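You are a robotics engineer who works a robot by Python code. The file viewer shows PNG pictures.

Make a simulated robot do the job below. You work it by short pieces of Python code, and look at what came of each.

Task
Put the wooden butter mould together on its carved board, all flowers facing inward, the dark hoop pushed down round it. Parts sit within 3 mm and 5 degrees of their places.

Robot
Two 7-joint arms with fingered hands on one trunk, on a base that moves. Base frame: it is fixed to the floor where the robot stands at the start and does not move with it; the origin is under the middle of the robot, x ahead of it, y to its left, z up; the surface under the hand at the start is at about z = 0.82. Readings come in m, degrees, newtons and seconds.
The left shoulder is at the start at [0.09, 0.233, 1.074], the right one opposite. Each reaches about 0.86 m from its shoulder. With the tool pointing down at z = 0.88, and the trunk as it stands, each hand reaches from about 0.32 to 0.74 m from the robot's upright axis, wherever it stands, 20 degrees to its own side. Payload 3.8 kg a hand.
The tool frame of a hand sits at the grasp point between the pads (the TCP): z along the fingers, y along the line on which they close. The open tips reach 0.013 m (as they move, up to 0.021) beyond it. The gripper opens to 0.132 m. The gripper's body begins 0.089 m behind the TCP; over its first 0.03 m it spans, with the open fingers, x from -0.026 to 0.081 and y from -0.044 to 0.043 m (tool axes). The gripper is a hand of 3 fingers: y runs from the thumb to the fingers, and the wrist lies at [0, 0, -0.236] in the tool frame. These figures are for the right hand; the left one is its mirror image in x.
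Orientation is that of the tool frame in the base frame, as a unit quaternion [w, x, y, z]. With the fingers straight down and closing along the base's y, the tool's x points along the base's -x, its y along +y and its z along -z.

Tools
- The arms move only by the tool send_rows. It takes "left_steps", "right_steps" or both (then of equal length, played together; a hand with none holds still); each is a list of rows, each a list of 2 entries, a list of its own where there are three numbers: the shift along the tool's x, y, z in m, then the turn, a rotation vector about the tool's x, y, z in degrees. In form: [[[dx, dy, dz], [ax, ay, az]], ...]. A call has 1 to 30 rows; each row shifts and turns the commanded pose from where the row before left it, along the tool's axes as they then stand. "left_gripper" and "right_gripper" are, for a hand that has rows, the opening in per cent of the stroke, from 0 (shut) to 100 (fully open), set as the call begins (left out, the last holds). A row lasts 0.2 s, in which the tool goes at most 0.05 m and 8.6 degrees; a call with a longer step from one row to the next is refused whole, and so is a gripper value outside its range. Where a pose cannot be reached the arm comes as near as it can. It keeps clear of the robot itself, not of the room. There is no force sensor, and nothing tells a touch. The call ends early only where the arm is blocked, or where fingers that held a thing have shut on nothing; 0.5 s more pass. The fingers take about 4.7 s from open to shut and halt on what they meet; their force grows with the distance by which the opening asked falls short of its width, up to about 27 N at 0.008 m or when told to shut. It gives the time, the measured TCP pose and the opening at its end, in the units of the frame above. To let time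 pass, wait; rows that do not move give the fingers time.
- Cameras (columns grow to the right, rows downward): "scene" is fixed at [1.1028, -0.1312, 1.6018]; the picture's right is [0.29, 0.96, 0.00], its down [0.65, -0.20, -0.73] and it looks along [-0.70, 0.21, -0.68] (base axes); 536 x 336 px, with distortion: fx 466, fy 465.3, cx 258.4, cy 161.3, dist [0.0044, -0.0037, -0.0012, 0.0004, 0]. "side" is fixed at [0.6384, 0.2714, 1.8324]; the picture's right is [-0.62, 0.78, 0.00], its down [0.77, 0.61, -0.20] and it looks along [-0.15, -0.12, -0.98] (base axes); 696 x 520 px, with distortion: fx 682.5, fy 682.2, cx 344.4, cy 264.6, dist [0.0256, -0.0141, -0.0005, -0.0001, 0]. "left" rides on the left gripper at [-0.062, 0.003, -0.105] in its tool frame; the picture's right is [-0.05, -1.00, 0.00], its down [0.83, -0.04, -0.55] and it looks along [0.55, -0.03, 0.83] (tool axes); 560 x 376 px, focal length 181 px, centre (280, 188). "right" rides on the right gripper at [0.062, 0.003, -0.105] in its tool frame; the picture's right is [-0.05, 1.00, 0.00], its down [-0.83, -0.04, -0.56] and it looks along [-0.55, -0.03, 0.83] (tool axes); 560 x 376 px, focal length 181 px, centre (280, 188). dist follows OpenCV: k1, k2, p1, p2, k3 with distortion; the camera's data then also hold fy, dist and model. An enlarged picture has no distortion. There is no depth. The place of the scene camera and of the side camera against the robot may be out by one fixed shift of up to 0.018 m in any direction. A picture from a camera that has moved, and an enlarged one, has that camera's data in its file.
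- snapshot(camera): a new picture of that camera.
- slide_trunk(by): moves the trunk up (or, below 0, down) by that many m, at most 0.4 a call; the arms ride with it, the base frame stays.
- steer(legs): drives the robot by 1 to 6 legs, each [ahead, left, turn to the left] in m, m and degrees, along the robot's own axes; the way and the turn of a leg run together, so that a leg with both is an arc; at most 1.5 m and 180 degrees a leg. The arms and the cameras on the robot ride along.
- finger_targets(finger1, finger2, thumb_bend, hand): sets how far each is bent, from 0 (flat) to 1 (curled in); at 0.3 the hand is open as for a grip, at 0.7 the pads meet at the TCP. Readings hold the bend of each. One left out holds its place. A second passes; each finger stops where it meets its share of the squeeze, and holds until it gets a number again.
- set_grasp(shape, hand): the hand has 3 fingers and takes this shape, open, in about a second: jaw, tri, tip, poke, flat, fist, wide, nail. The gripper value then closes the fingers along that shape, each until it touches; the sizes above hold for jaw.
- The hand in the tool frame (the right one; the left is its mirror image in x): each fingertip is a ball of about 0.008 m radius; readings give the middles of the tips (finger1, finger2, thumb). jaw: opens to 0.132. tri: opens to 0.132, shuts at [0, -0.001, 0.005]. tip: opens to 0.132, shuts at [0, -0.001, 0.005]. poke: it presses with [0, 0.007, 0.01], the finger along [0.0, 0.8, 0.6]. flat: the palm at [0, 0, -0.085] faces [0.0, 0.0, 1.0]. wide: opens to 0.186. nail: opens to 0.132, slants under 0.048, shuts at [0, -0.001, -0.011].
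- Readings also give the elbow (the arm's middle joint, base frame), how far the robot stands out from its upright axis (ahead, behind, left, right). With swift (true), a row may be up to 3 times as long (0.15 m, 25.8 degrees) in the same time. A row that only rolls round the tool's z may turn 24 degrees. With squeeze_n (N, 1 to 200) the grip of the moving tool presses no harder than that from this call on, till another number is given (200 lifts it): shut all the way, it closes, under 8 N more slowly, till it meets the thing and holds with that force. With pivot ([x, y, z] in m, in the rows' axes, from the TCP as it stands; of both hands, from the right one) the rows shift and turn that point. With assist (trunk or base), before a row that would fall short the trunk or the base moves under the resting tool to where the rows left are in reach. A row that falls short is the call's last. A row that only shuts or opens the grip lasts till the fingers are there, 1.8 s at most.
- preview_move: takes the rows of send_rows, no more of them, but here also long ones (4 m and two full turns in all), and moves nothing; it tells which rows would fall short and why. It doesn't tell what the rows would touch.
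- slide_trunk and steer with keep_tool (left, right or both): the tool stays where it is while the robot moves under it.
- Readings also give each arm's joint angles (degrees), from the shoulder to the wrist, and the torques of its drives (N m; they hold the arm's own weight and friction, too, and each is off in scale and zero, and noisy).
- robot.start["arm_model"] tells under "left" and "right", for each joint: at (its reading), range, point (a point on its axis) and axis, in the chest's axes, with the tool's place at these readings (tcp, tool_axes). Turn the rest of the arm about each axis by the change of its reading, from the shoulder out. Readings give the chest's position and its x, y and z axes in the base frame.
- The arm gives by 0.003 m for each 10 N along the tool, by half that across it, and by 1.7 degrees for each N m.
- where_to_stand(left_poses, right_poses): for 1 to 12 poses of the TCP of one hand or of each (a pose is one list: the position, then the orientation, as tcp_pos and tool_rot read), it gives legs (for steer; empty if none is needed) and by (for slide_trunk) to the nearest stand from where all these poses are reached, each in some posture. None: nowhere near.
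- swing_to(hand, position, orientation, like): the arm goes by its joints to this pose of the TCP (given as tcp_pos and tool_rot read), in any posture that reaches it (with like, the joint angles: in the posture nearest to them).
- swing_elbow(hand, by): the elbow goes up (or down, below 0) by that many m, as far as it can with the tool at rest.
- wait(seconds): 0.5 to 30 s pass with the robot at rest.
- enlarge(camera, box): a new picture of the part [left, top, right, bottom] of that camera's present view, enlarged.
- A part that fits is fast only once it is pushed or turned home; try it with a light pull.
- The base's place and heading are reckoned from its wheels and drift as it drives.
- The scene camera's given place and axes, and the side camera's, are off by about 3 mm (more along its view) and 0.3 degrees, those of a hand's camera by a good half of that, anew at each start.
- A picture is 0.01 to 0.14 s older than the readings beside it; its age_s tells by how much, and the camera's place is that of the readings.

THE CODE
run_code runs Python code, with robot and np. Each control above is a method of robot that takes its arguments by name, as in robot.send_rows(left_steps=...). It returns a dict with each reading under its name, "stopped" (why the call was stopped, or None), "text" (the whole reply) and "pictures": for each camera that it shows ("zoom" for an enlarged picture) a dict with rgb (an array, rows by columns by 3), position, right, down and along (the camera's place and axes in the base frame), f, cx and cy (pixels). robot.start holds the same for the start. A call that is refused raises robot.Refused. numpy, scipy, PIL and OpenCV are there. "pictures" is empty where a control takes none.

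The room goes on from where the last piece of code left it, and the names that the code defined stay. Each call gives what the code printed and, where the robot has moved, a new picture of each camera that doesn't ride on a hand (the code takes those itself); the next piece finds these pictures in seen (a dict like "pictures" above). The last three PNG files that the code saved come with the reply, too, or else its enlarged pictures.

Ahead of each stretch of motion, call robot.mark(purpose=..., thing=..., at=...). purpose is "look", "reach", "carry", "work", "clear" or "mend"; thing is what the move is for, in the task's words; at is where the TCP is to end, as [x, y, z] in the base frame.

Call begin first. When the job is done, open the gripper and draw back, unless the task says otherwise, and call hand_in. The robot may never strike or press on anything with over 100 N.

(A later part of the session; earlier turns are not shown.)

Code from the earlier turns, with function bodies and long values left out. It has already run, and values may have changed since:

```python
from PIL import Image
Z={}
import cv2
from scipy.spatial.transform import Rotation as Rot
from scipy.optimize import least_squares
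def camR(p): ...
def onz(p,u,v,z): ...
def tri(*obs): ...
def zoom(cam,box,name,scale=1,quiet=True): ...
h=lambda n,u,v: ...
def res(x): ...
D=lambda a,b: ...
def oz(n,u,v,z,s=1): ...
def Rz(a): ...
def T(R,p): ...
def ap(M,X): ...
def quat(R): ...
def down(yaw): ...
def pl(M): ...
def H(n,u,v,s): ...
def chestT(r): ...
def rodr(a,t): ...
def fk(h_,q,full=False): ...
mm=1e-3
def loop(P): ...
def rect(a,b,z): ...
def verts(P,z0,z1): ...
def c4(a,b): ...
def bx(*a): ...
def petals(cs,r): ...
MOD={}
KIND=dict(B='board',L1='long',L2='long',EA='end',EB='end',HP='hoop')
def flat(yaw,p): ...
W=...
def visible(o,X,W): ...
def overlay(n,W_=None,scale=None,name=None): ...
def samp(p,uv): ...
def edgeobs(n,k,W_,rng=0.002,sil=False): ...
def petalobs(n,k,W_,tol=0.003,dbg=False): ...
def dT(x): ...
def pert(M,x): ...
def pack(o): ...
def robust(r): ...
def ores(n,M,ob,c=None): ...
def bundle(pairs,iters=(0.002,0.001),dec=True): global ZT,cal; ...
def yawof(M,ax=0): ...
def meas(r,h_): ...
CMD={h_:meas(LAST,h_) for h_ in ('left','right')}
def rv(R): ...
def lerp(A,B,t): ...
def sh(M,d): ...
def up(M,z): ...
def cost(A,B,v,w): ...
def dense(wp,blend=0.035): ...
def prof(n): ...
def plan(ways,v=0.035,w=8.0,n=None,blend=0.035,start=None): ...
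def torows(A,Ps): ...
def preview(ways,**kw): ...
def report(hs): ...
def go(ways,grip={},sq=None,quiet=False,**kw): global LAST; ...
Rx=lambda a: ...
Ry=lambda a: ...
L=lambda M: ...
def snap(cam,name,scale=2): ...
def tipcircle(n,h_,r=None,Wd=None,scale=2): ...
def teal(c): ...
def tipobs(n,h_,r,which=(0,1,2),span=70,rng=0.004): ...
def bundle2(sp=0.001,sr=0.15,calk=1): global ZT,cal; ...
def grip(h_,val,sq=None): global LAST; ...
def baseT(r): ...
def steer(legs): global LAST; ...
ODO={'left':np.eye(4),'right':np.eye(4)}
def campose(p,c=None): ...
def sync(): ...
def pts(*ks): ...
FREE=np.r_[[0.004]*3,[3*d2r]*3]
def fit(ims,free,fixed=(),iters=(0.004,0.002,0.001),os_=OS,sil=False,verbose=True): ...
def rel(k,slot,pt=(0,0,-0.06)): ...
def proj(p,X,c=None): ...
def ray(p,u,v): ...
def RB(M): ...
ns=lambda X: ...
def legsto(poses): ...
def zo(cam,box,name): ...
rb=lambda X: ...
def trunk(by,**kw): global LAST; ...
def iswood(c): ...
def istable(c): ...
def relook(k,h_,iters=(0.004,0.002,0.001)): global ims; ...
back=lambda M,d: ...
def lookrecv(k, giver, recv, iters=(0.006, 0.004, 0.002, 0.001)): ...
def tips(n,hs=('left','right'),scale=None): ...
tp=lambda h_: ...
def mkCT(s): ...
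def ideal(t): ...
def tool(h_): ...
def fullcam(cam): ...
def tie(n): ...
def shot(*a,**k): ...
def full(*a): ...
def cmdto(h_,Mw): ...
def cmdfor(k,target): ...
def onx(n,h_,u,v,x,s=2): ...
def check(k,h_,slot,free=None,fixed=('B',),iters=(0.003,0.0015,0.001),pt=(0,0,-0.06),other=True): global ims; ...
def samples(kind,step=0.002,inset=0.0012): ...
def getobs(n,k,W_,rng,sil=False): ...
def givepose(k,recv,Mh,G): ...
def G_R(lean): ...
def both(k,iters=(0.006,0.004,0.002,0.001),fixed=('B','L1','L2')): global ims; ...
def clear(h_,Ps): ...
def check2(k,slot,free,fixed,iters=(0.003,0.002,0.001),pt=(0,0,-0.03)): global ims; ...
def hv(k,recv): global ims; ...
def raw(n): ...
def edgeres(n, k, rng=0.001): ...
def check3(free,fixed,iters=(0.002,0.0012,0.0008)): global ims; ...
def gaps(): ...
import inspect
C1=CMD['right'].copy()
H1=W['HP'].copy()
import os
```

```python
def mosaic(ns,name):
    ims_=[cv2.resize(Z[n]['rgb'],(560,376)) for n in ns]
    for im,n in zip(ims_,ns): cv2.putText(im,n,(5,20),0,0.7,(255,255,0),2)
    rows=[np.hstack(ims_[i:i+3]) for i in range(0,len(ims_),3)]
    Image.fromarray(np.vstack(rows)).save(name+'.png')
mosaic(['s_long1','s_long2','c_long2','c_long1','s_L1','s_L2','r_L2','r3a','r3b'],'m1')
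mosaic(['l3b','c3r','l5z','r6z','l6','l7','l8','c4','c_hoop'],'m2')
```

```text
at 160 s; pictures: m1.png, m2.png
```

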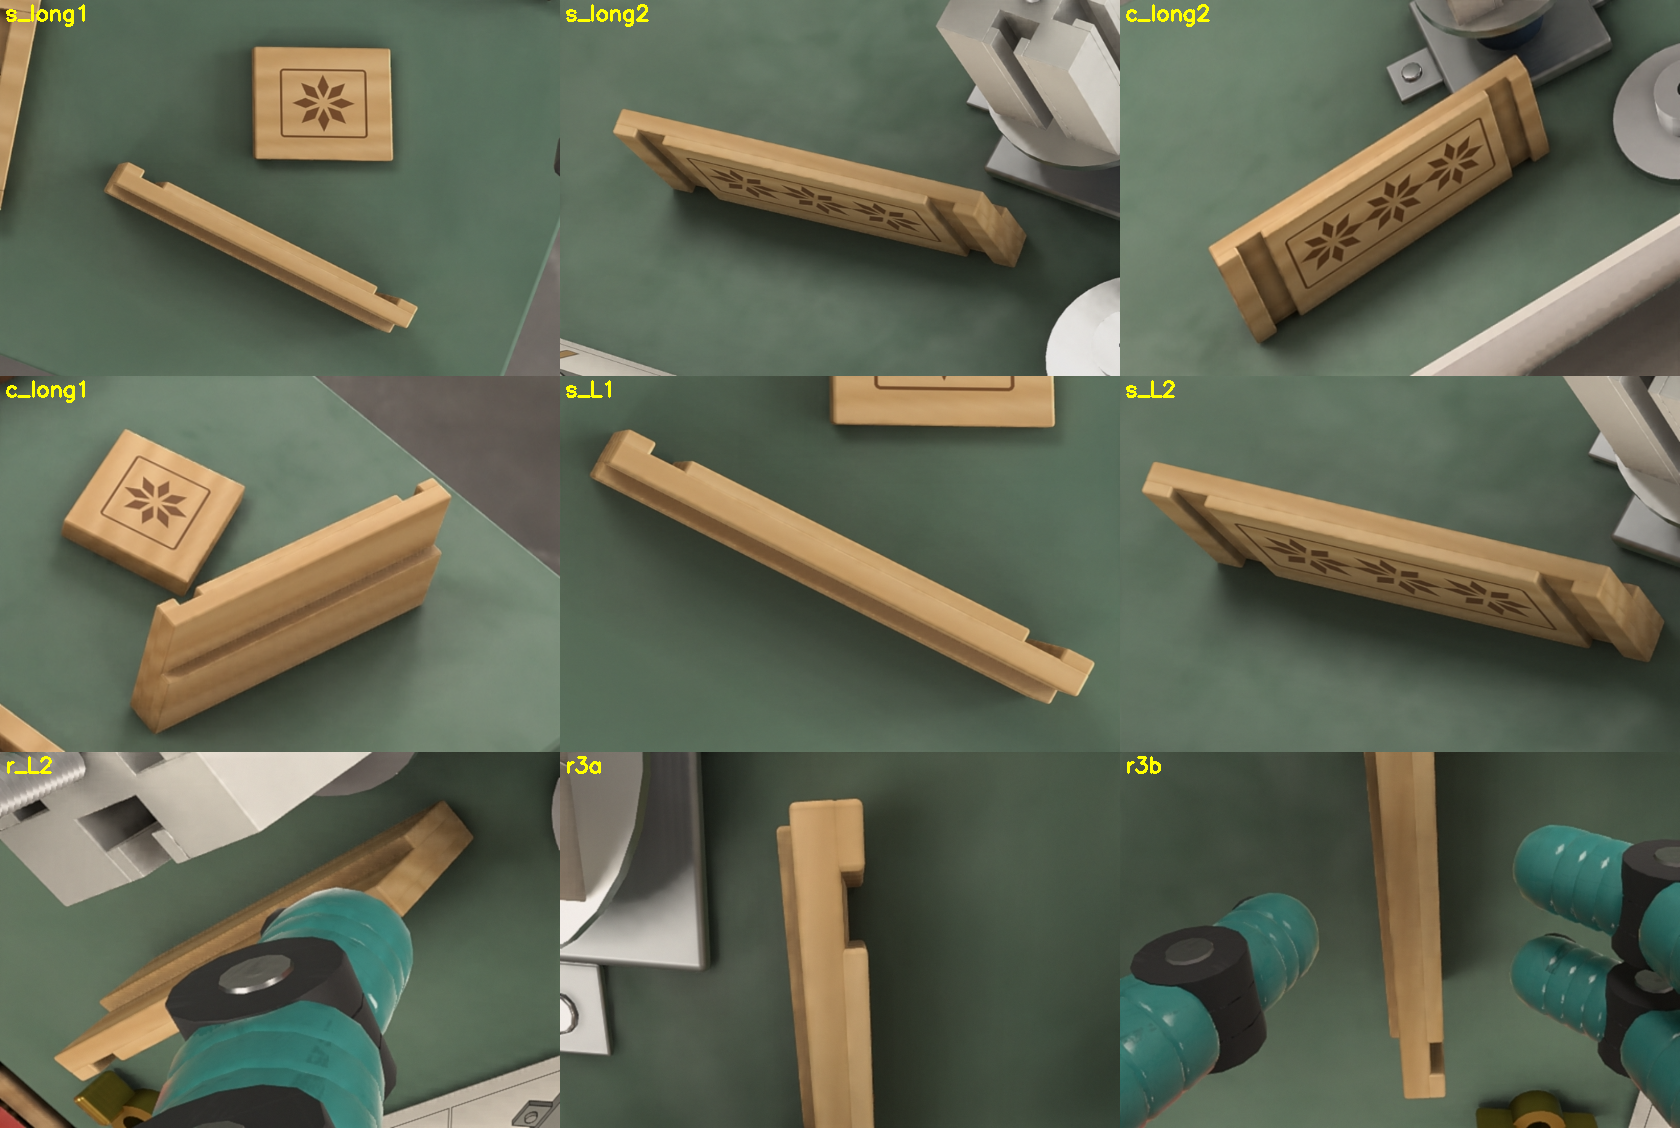

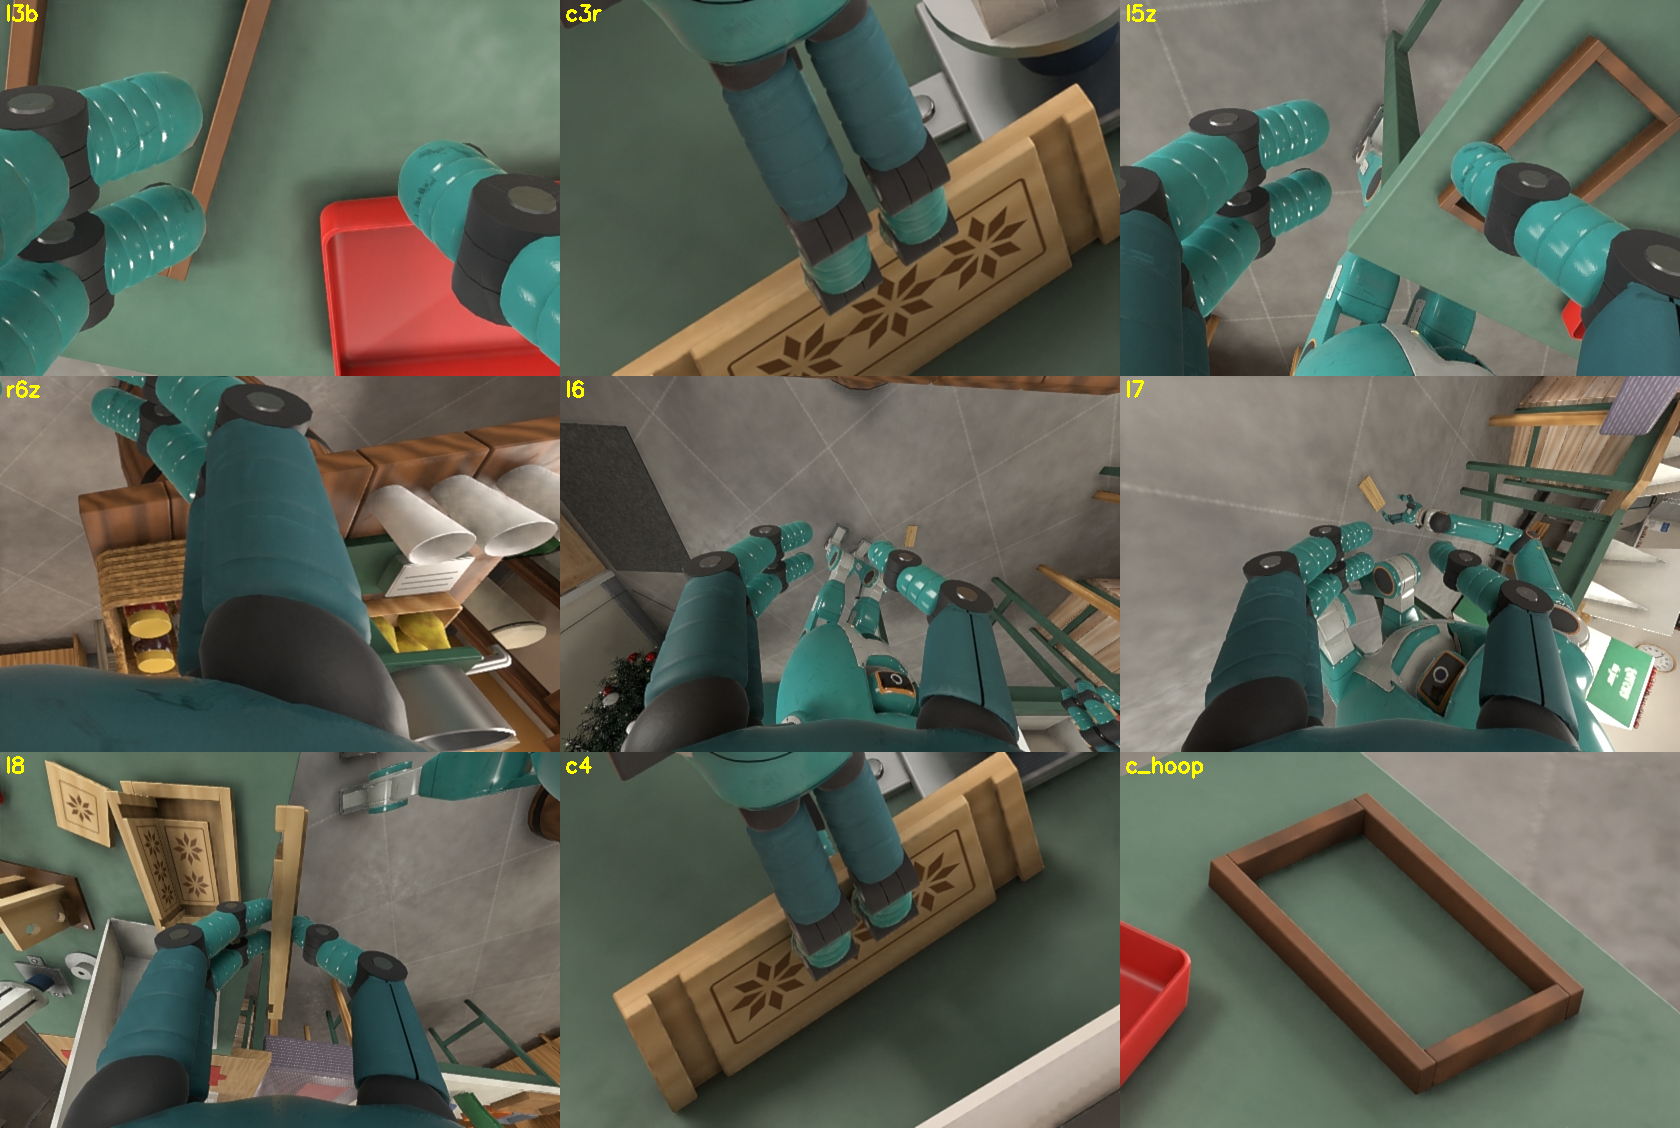

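```python
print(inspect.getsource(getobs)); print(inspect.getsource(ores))
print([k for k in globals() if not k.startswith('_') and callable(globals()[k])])
im=Z['c_long1']['rgb']; Image.fromarray(cv2.resize(im[60:332,100:460],None,fx=4,fy=4,interpolation=cv2.INTER_CUBIC)).save('m1.png')
im=Z['c_hoop']['rgb']; Image.fromarray(cv2.resize(im[20:320,70:460],None,fx=4,fy=4,interpolation=cv2.INTER_CUBIC)).save('m2.png')
```

```text
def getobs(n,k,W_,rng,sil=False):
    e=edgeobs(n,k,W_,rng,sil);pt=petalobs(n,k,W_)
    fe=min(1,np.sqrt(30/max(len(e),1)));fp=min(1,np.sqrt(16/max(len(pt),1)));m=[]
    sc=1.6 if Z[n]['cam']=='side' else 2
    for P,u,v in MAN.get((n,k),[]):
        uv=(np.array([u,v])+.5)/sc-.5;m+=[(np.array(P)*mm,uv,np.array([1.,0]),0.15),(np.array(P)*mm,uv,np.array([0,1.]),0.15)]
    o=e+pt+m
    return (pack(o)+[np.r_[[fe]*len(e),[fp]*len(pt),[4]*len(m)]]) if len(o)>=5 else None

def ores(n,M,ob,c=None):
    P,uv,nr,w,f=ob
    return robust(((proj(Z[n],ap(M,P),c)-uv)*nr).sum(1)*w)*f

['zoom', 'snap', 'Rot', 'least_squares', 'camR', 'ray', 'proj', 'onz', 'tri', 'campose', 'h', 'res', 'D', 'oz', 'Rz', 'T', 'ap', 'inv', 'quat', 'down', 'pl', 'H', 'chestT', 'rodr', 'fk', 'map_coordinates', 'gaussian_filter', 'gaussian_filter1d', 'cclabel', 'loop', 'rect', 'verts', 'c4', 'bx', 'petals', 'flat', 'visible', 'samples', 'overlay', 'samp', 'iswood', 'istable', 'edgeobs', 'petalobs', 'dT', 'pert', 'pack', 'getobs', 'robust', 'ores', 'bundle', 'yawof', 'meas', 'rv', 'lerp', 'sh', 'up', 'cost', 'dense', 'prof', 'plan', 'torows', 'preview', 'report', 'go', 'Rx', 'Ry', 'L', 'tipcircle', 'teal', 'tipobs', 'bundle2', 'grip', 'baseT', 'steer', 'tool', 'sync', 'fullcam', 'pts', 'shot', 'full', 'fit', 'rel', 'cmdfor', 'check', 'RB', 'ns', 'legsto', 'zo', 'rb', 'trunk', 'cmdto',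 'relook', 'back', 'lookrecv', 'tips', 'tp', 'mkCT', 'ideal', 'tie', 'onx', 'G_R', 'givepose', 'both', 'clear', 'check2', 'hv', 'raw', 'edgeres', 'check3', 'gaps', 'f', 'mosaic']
at 160 s; pictures: m1.png, m2.png
```

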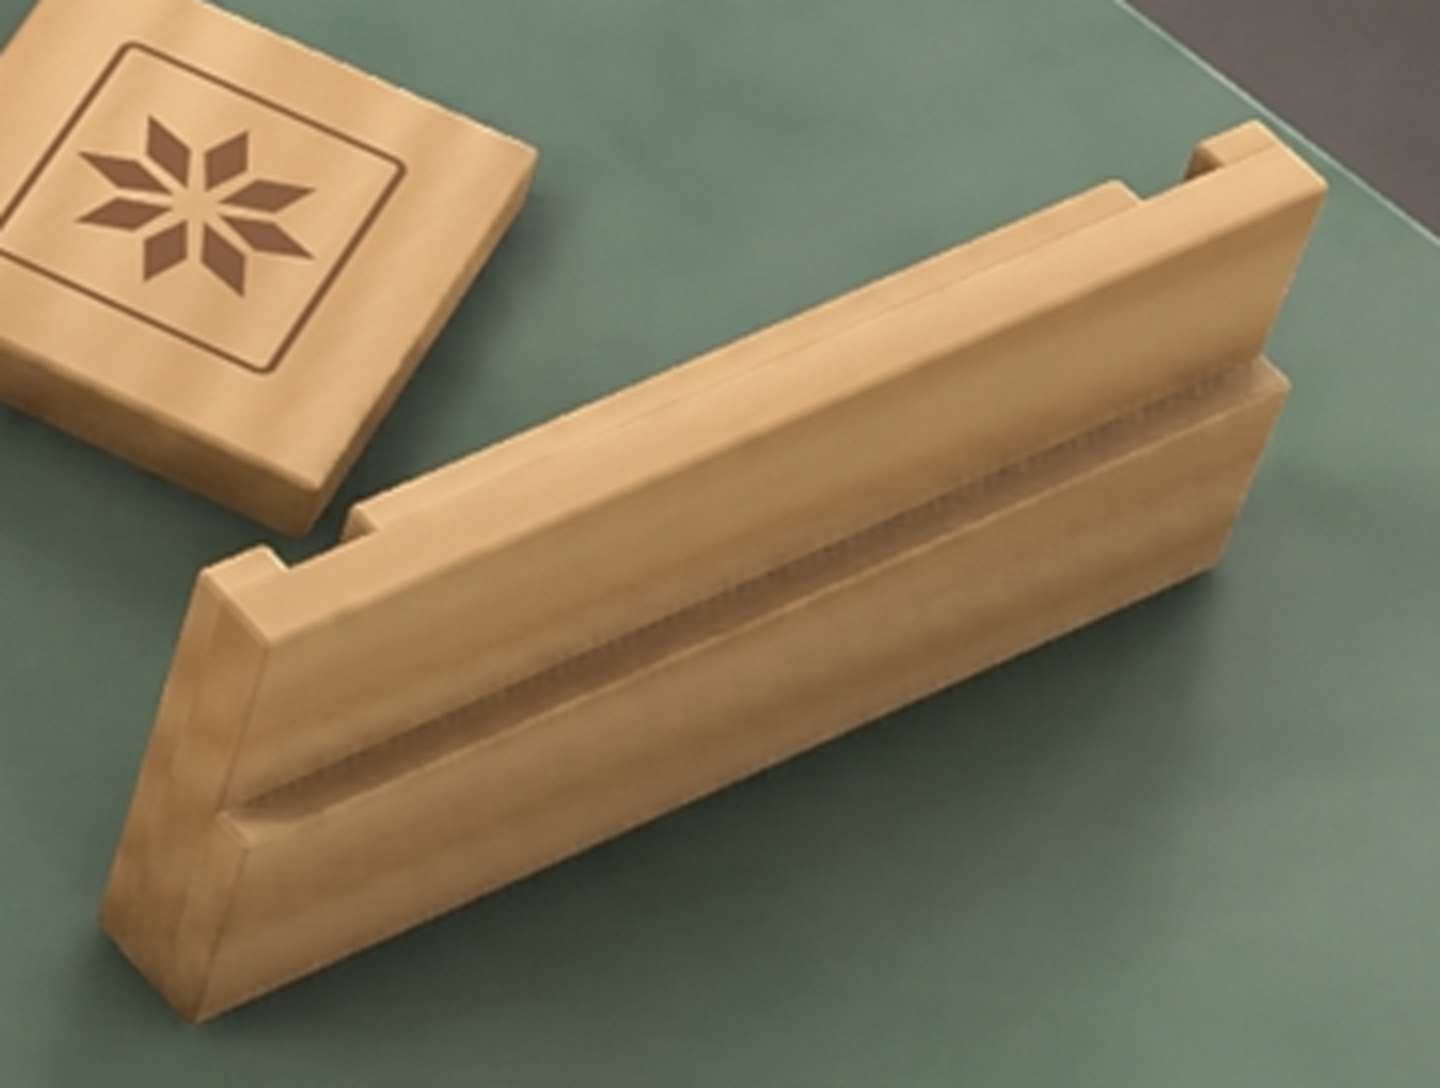

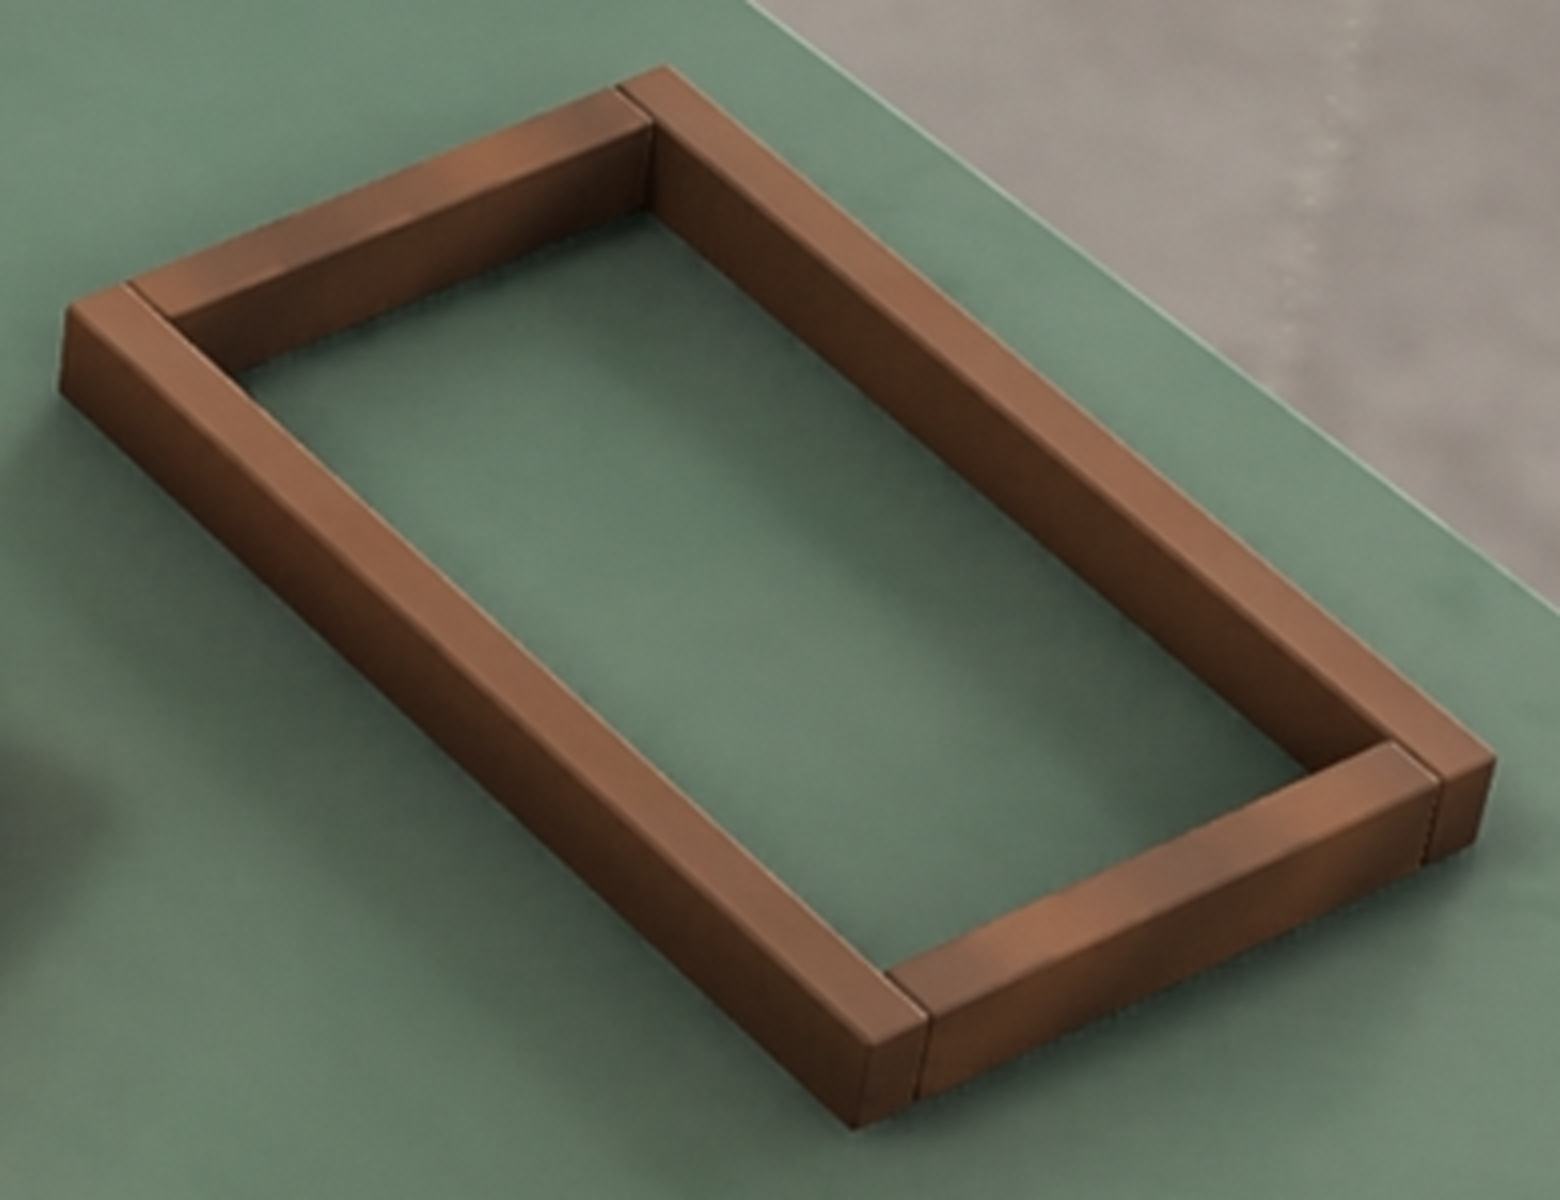

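```python
def uvc(u,v,x0,y0): return (np.array([u,v])+.5)/4-.5+np.array([x0,y0])
# long side
obsL=[((1,-6,0),(272,648)),((1,6,0),(201,571)),((1,-6,'d'),(222,812)),((1,-11,'d'),(248,848)),((1,-11,-60),(195,1028)),((1,6,-60),(97,921)),
      ((-1,-6,0),(1331,188)),((-1,6,0),(1257,117)),((-1,-6,'d'),(1260,356)),((-1,-11,'d'),(1293,387)),((-1,-11,-60),(1220,567))]
def fitdim(n,obs,x0y0,d0,ztop):
    best=None
    for sgn in (1,-1):
      for yaw in range(0,360,45):
        c=onz(Z[n],np.mean([uvc(*o[1],*x0y0) for o in obs],0),ztop) if False else None
        def f_(x):
            M=T(Rot.from_rotvec([0,0,x[3]]).as_matrix(),x[:3])
            P=np.array([[sgn*p[0]*hx,p[1],-x[4] if p[2]=='d' else p[2]] for p,_ in obs],float)*1e-3
            return (proj(Z[n],ap(M,P))-np.array([uvc(*o[1],*x0y0) for o in obs])).ravel()
        s=least_squares(f_,[0.55,0.3,ztop,np.radians(yaw),d0])
        if best is None or s.cost<best.cost: best=s
    print(best.x,np.sqrt(2*best.cost/len(obs)/2))
hx=75;fitdim('c_long1',obsL,(100,60),28,0.88)
obsH=[((1,52.8,0),(874,1048)),((1,52.8,'d'),(856,1134)),((1,-52.8,0),(1500,757)),((1,-52.8,'d'),(1476,846)),((-1,52.8,0),(66,305)),((-1,52.8,'d'),(57,392)),((-1,-52.8,0),(667,62)),((-1,-42.8,'d'),(649,211))][:7]
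hx=85.8;fitdim('c_hoop',obsH,(70,20),14,0.834)
```

```text
[ 0.5808  0.3997  0.8768  1.7419 28.3093] 0.33038120056215736
[ 0.3144  0.3653  0.8339  3.3908 15.611 ] 0.49071004503138865
at 160 s; pictures: none, as the robot has not moved
```

```python
Hh=W['HP']
shot('scene',ap(Hh,np.array([[-86,-53,0],[-86,-53,-40],[-86,53,0],[-86,53,-40]])*mm),'h',4)
shot('left',ap(Hh,np.array([[86,-53,0],[86,-53,-25],[60,-42,12]])*mm),'g',4)
shot('left',ap(Hh,np.array([[-86,-53,0],[-86,-53,-25],[-60,-42,12]])*mm),'f',4)
overlay('h',scale=3);overlay('g');overlay('f')
```

```text
at 160 s; pictures: o_h.png, o_g.png, o_f.png
```

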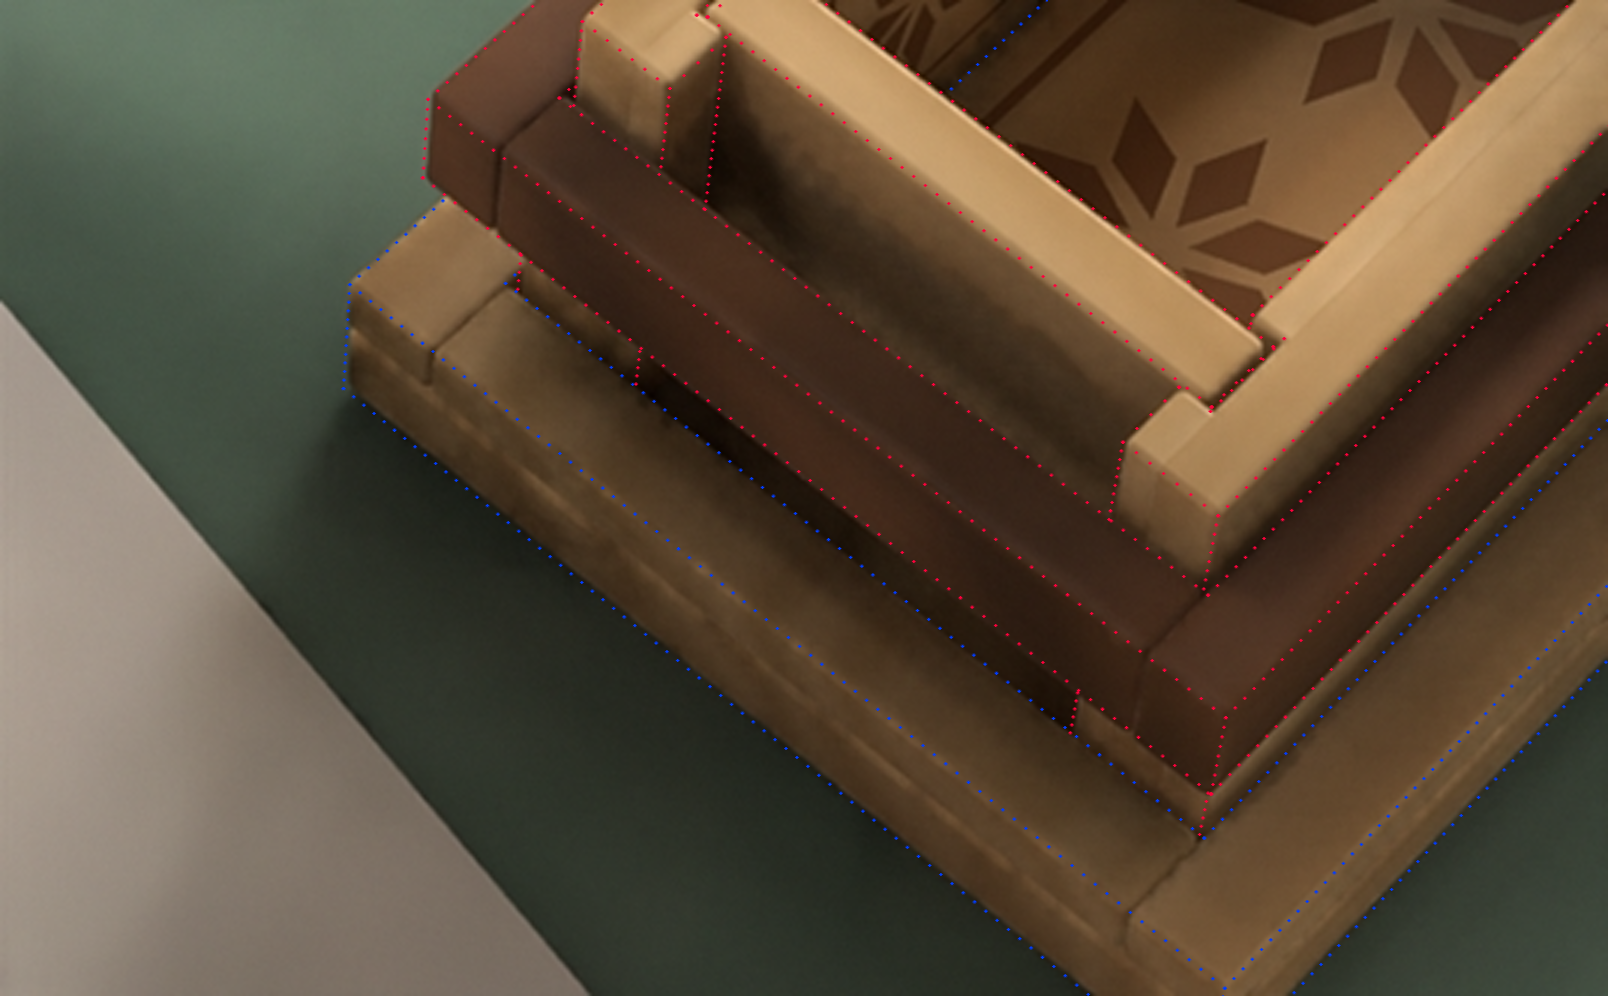

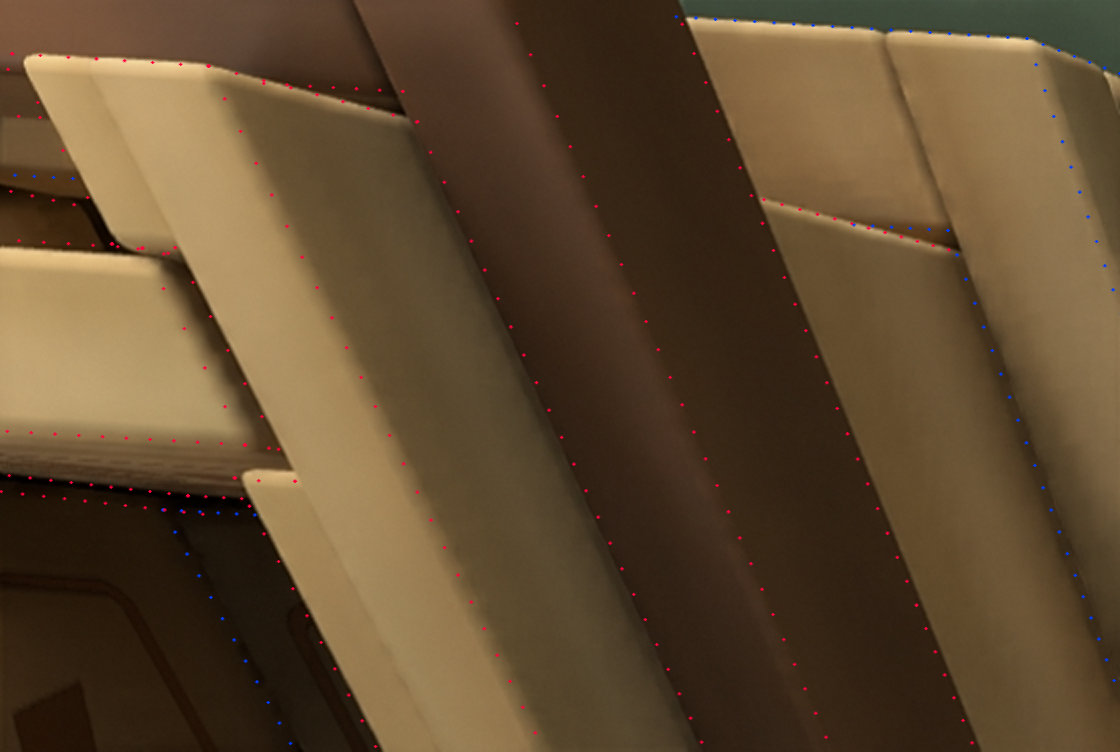

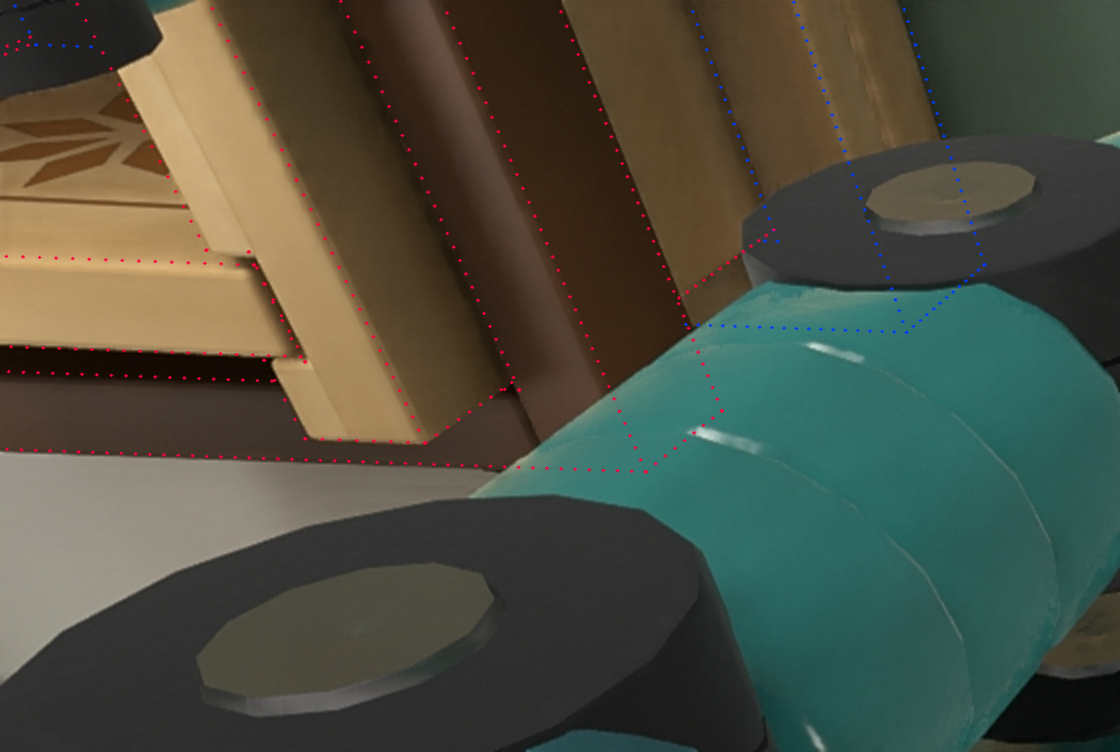

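```python
H2=W['HP'].copy(); C2=CMD['right'].copy()
Z['h0']=Z['h'];Z['g0']=Z['g']
go({'right':[up(C2,-0.0035)]},v=0.0015,w=0.5)
ODO['right']=sh(np.eye(4),[0,0,0.003])@ODO['right']
check3({'HP':FREE},['B','L1','L2','EB'],iters=(0.003,0.002,0.0012,0.0008)); gaps()
overlay('d');overlay('c');overlay('a')
```

```text
4 rows
t 161.4 stopped None chest [0.8932, 0.6171, 1.0935]
right [0.6236 0.1768 0.8779] err mm [-0.4499  0.3098  7.8665] deg [-0.02 -0.12 -0.1 ] w 0.0994 
  tips [[0.0121, 0.0569, 0.0061], [-0.0114, 0.0574, 0.0052], [0.0004, -0.0577, 0.0037]] q [119.5, 7.9, -74.3, 48.3, 91.3, -90.8, -101.9] 
  tau [6.3, 1.55, 1.95, -0.32, -0.19, 0.09, 0.01] elbow [0.5616, 0.4682, 1.1123]
a HP 122 2.7; a B 160 5.7; a L1 149 1.6; a L2 123 4.8; b HP 105 1.7; b B 102 5.7; b L1 82 0.7; b L2 28 3.6; c HP 49 3.4; c B 69 4.2; c L1 172 1.6; c L2 62 3.2; c EB 34 0.6; d HP 53 1.9; d B 43 6.0; d L1 96 1.0; d L2 98 1.8; d EB 70 1.7; e HP 20 5.3; e B 26 2.8; e L1 94 0.9; e L2 61 2.5
HP d [-0.05 -0.   -0.13  0.21  0.06  0.  ] sd [0.18 0.16 0.28 0.28 0.38 0.11]
left d [ 0.61 -0.34  0.    0.06  0.14 -0.1 ] sd [0.72 0.96 0.97 0.19 0.18 0.18]
right d [ 0.19  0.18  0.05  0.04  0.03 -0.  ] sd [0.1  0.1  0.19 0.15 0.15 0.08]
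HP vs place (board axes): origin [-0.07  0.09  1.  ] foot [-0.07 -0.01  1.  ] rot [-0.39 -0.    0.14]
L1 vs place (board axes): origin [-0.01 -0.15  0.08] foot [-0.19 -0.08  0.08] rot [ 0.07  0.17 -0.09]
L2 vs place (board axes): origin [ 0.69  0.38 -0.43] foot [ 0.29  0.55 -0.43] rot [0.16 0.38 0.21]
L1 [[74.59, -42.83, 12.55], [-75.41, -42.22, 13.0]]
L2 [[-74.51, 41.91, 13.38], [75.49, 42.1, 12.37]]
at 161 s; pictures: scene, side, o_d.png, o_c.png, o_a.png
```

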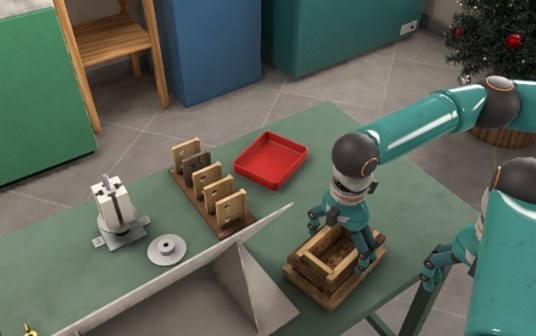

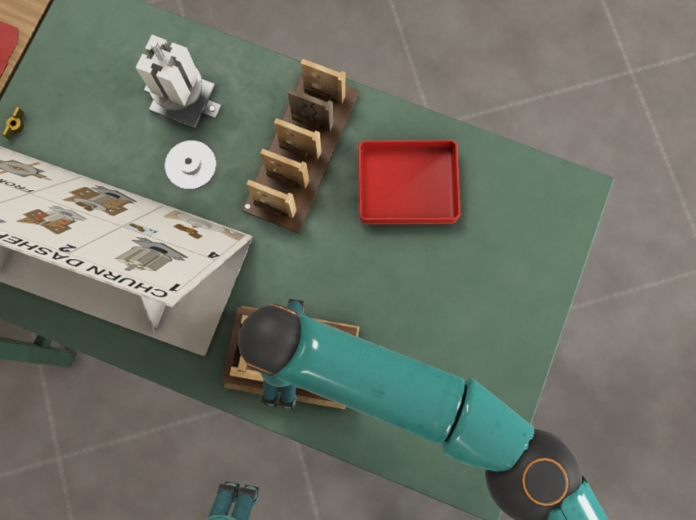

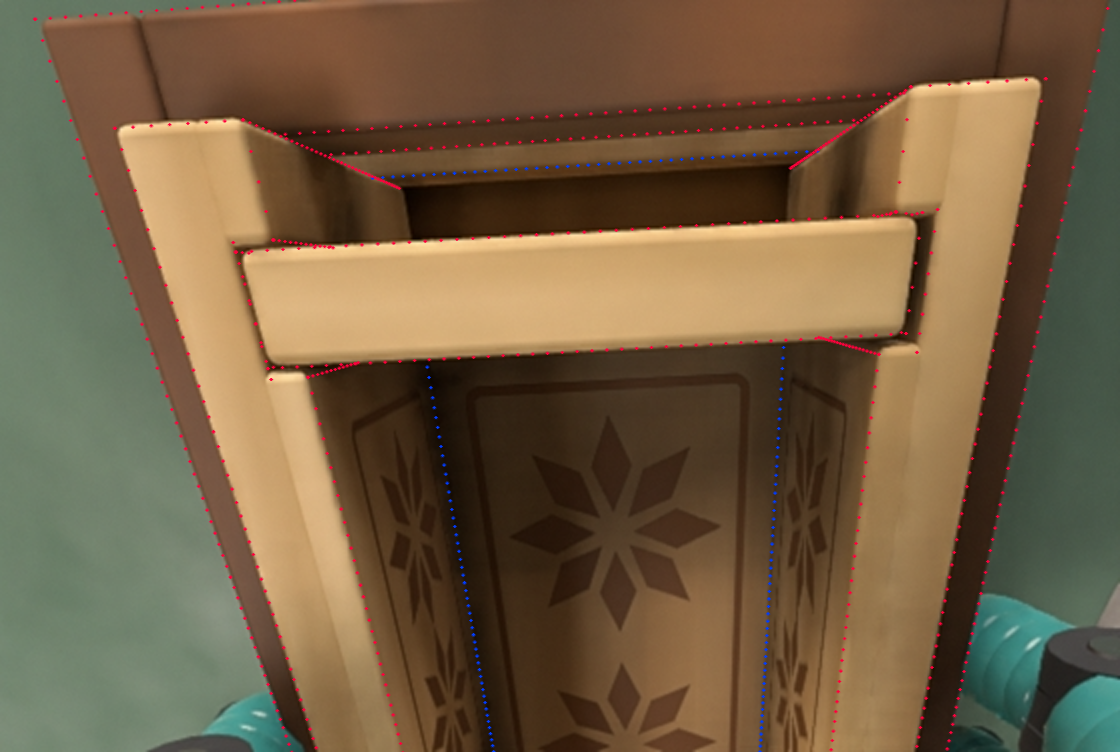

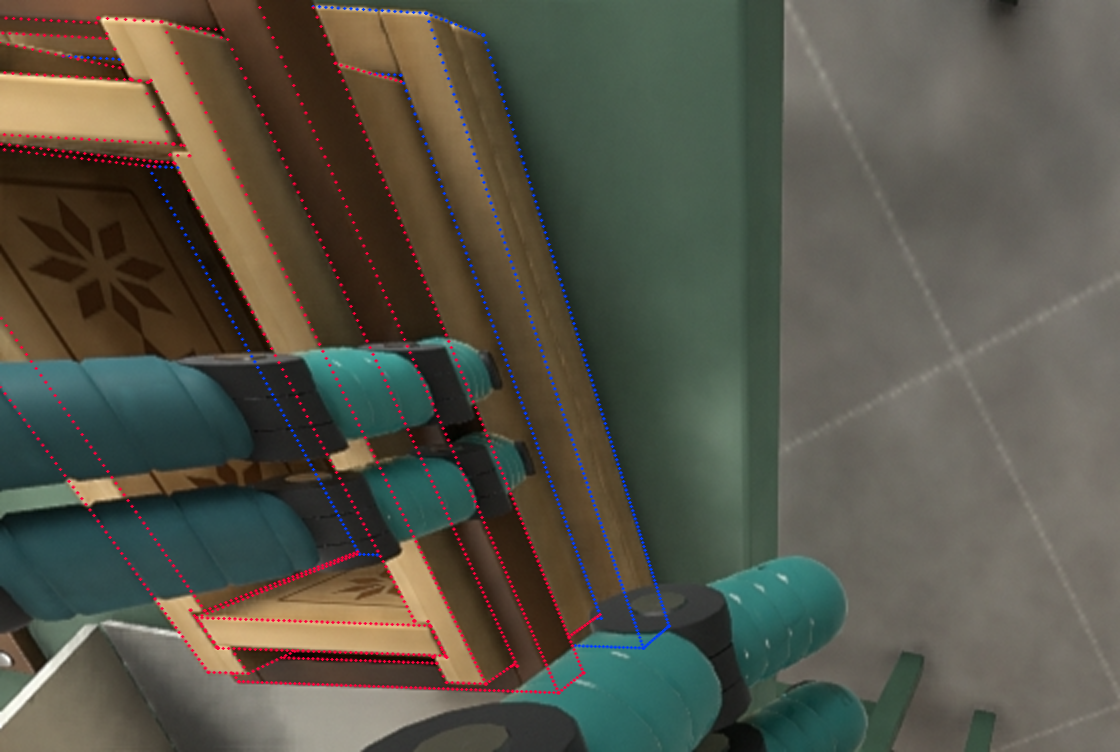

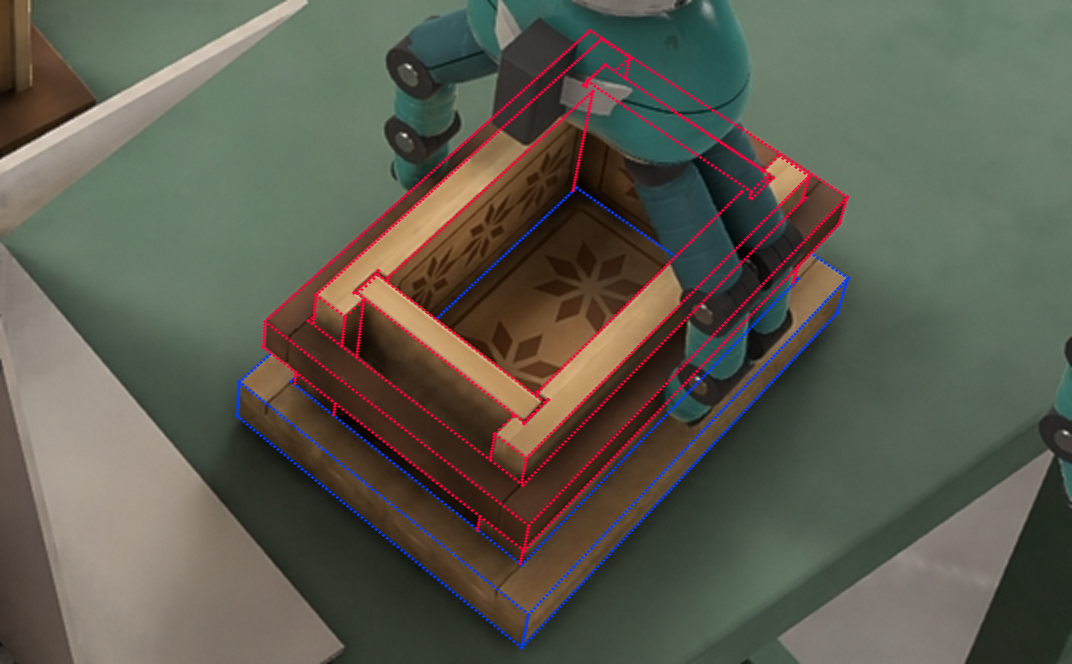

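```python
C3=CMD['right'].copy(); O3=ODO['right'].copy(); Wsave={k:v.copy() for k,v in W.items()}
for n in 'abcde': Z[n+'_p']=Z[n]
boxS=[270,205,400,315]
p0=robot.enlarge(camera='scene',box=boxS)['pictures']['zoom']['rgb']; r0_=robot.snapshot(camera='right')['pictures']['right']['rgb']; l0_=robot.snapshot(camera='left')['pictures']['left']['rgb']
robot.mark(purpose="work",thing="dark hoop",at=L(up(C3,0.0098)))
go({'right':[up(C3,0.0098)]},v=0.003,w=0.5)
ODO['right']=sh(np.eye(4),[0,0,-0.0080])@O3
p1=robot.enlarge(camera='scene',box=boxS)['pictures']['zoom']['rgb']; r1_=robot.snapshot(camera='right')['pictures']['right']['rgb']; l1_=robot.snapshot(camera='left')['pictures']['left']['rgb']
def dif(a,b,n):
    g=lambda x:cv2.cvtColor(x,cv2.COLOR_RGB2GRAY).astype(float)
    d=np.clip(128+3*(g(b)-g(a)),0,255).astype(np.uint8)
    Image.fromarray(cv2.resize(np.hstack([b,np.dstack([d]*3)]),None,fx=1.6,fy=1.6,interpolation=cv2.INTER_CUBIC)).save(n+'.png')
dif(p0,p1,'m1');dif(r0_,r1_,'m2');dif(l0_,l1_,'m3')
```

```text
6 rows
t 162.8 stopped None chest [0.8934, 0.6166, 1.0932]
right [0.625  0.1773 0.8813] err mm [0.9501 0.8098 1.4665] deg [ 0.29 -0.04  0.05] w 0.0994 
  tips [[0.0121, 0.0569, 0.0061], [-0.0116, 0.0574, 0.0059], [0.0004, -0.0577, 0.0037]] q [119.7, 7.8, -74.1, 48.2, 91.2, -91.3, -101.9] 
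  tau [12.89, 3.45, 6.83, -0.79, -0.17, 0.04, -0.13] elbow [0.5629, 0.4673, 1.1129]
at 163 s; pictures: scene, side, m1.png, m2.png, m3.png
```

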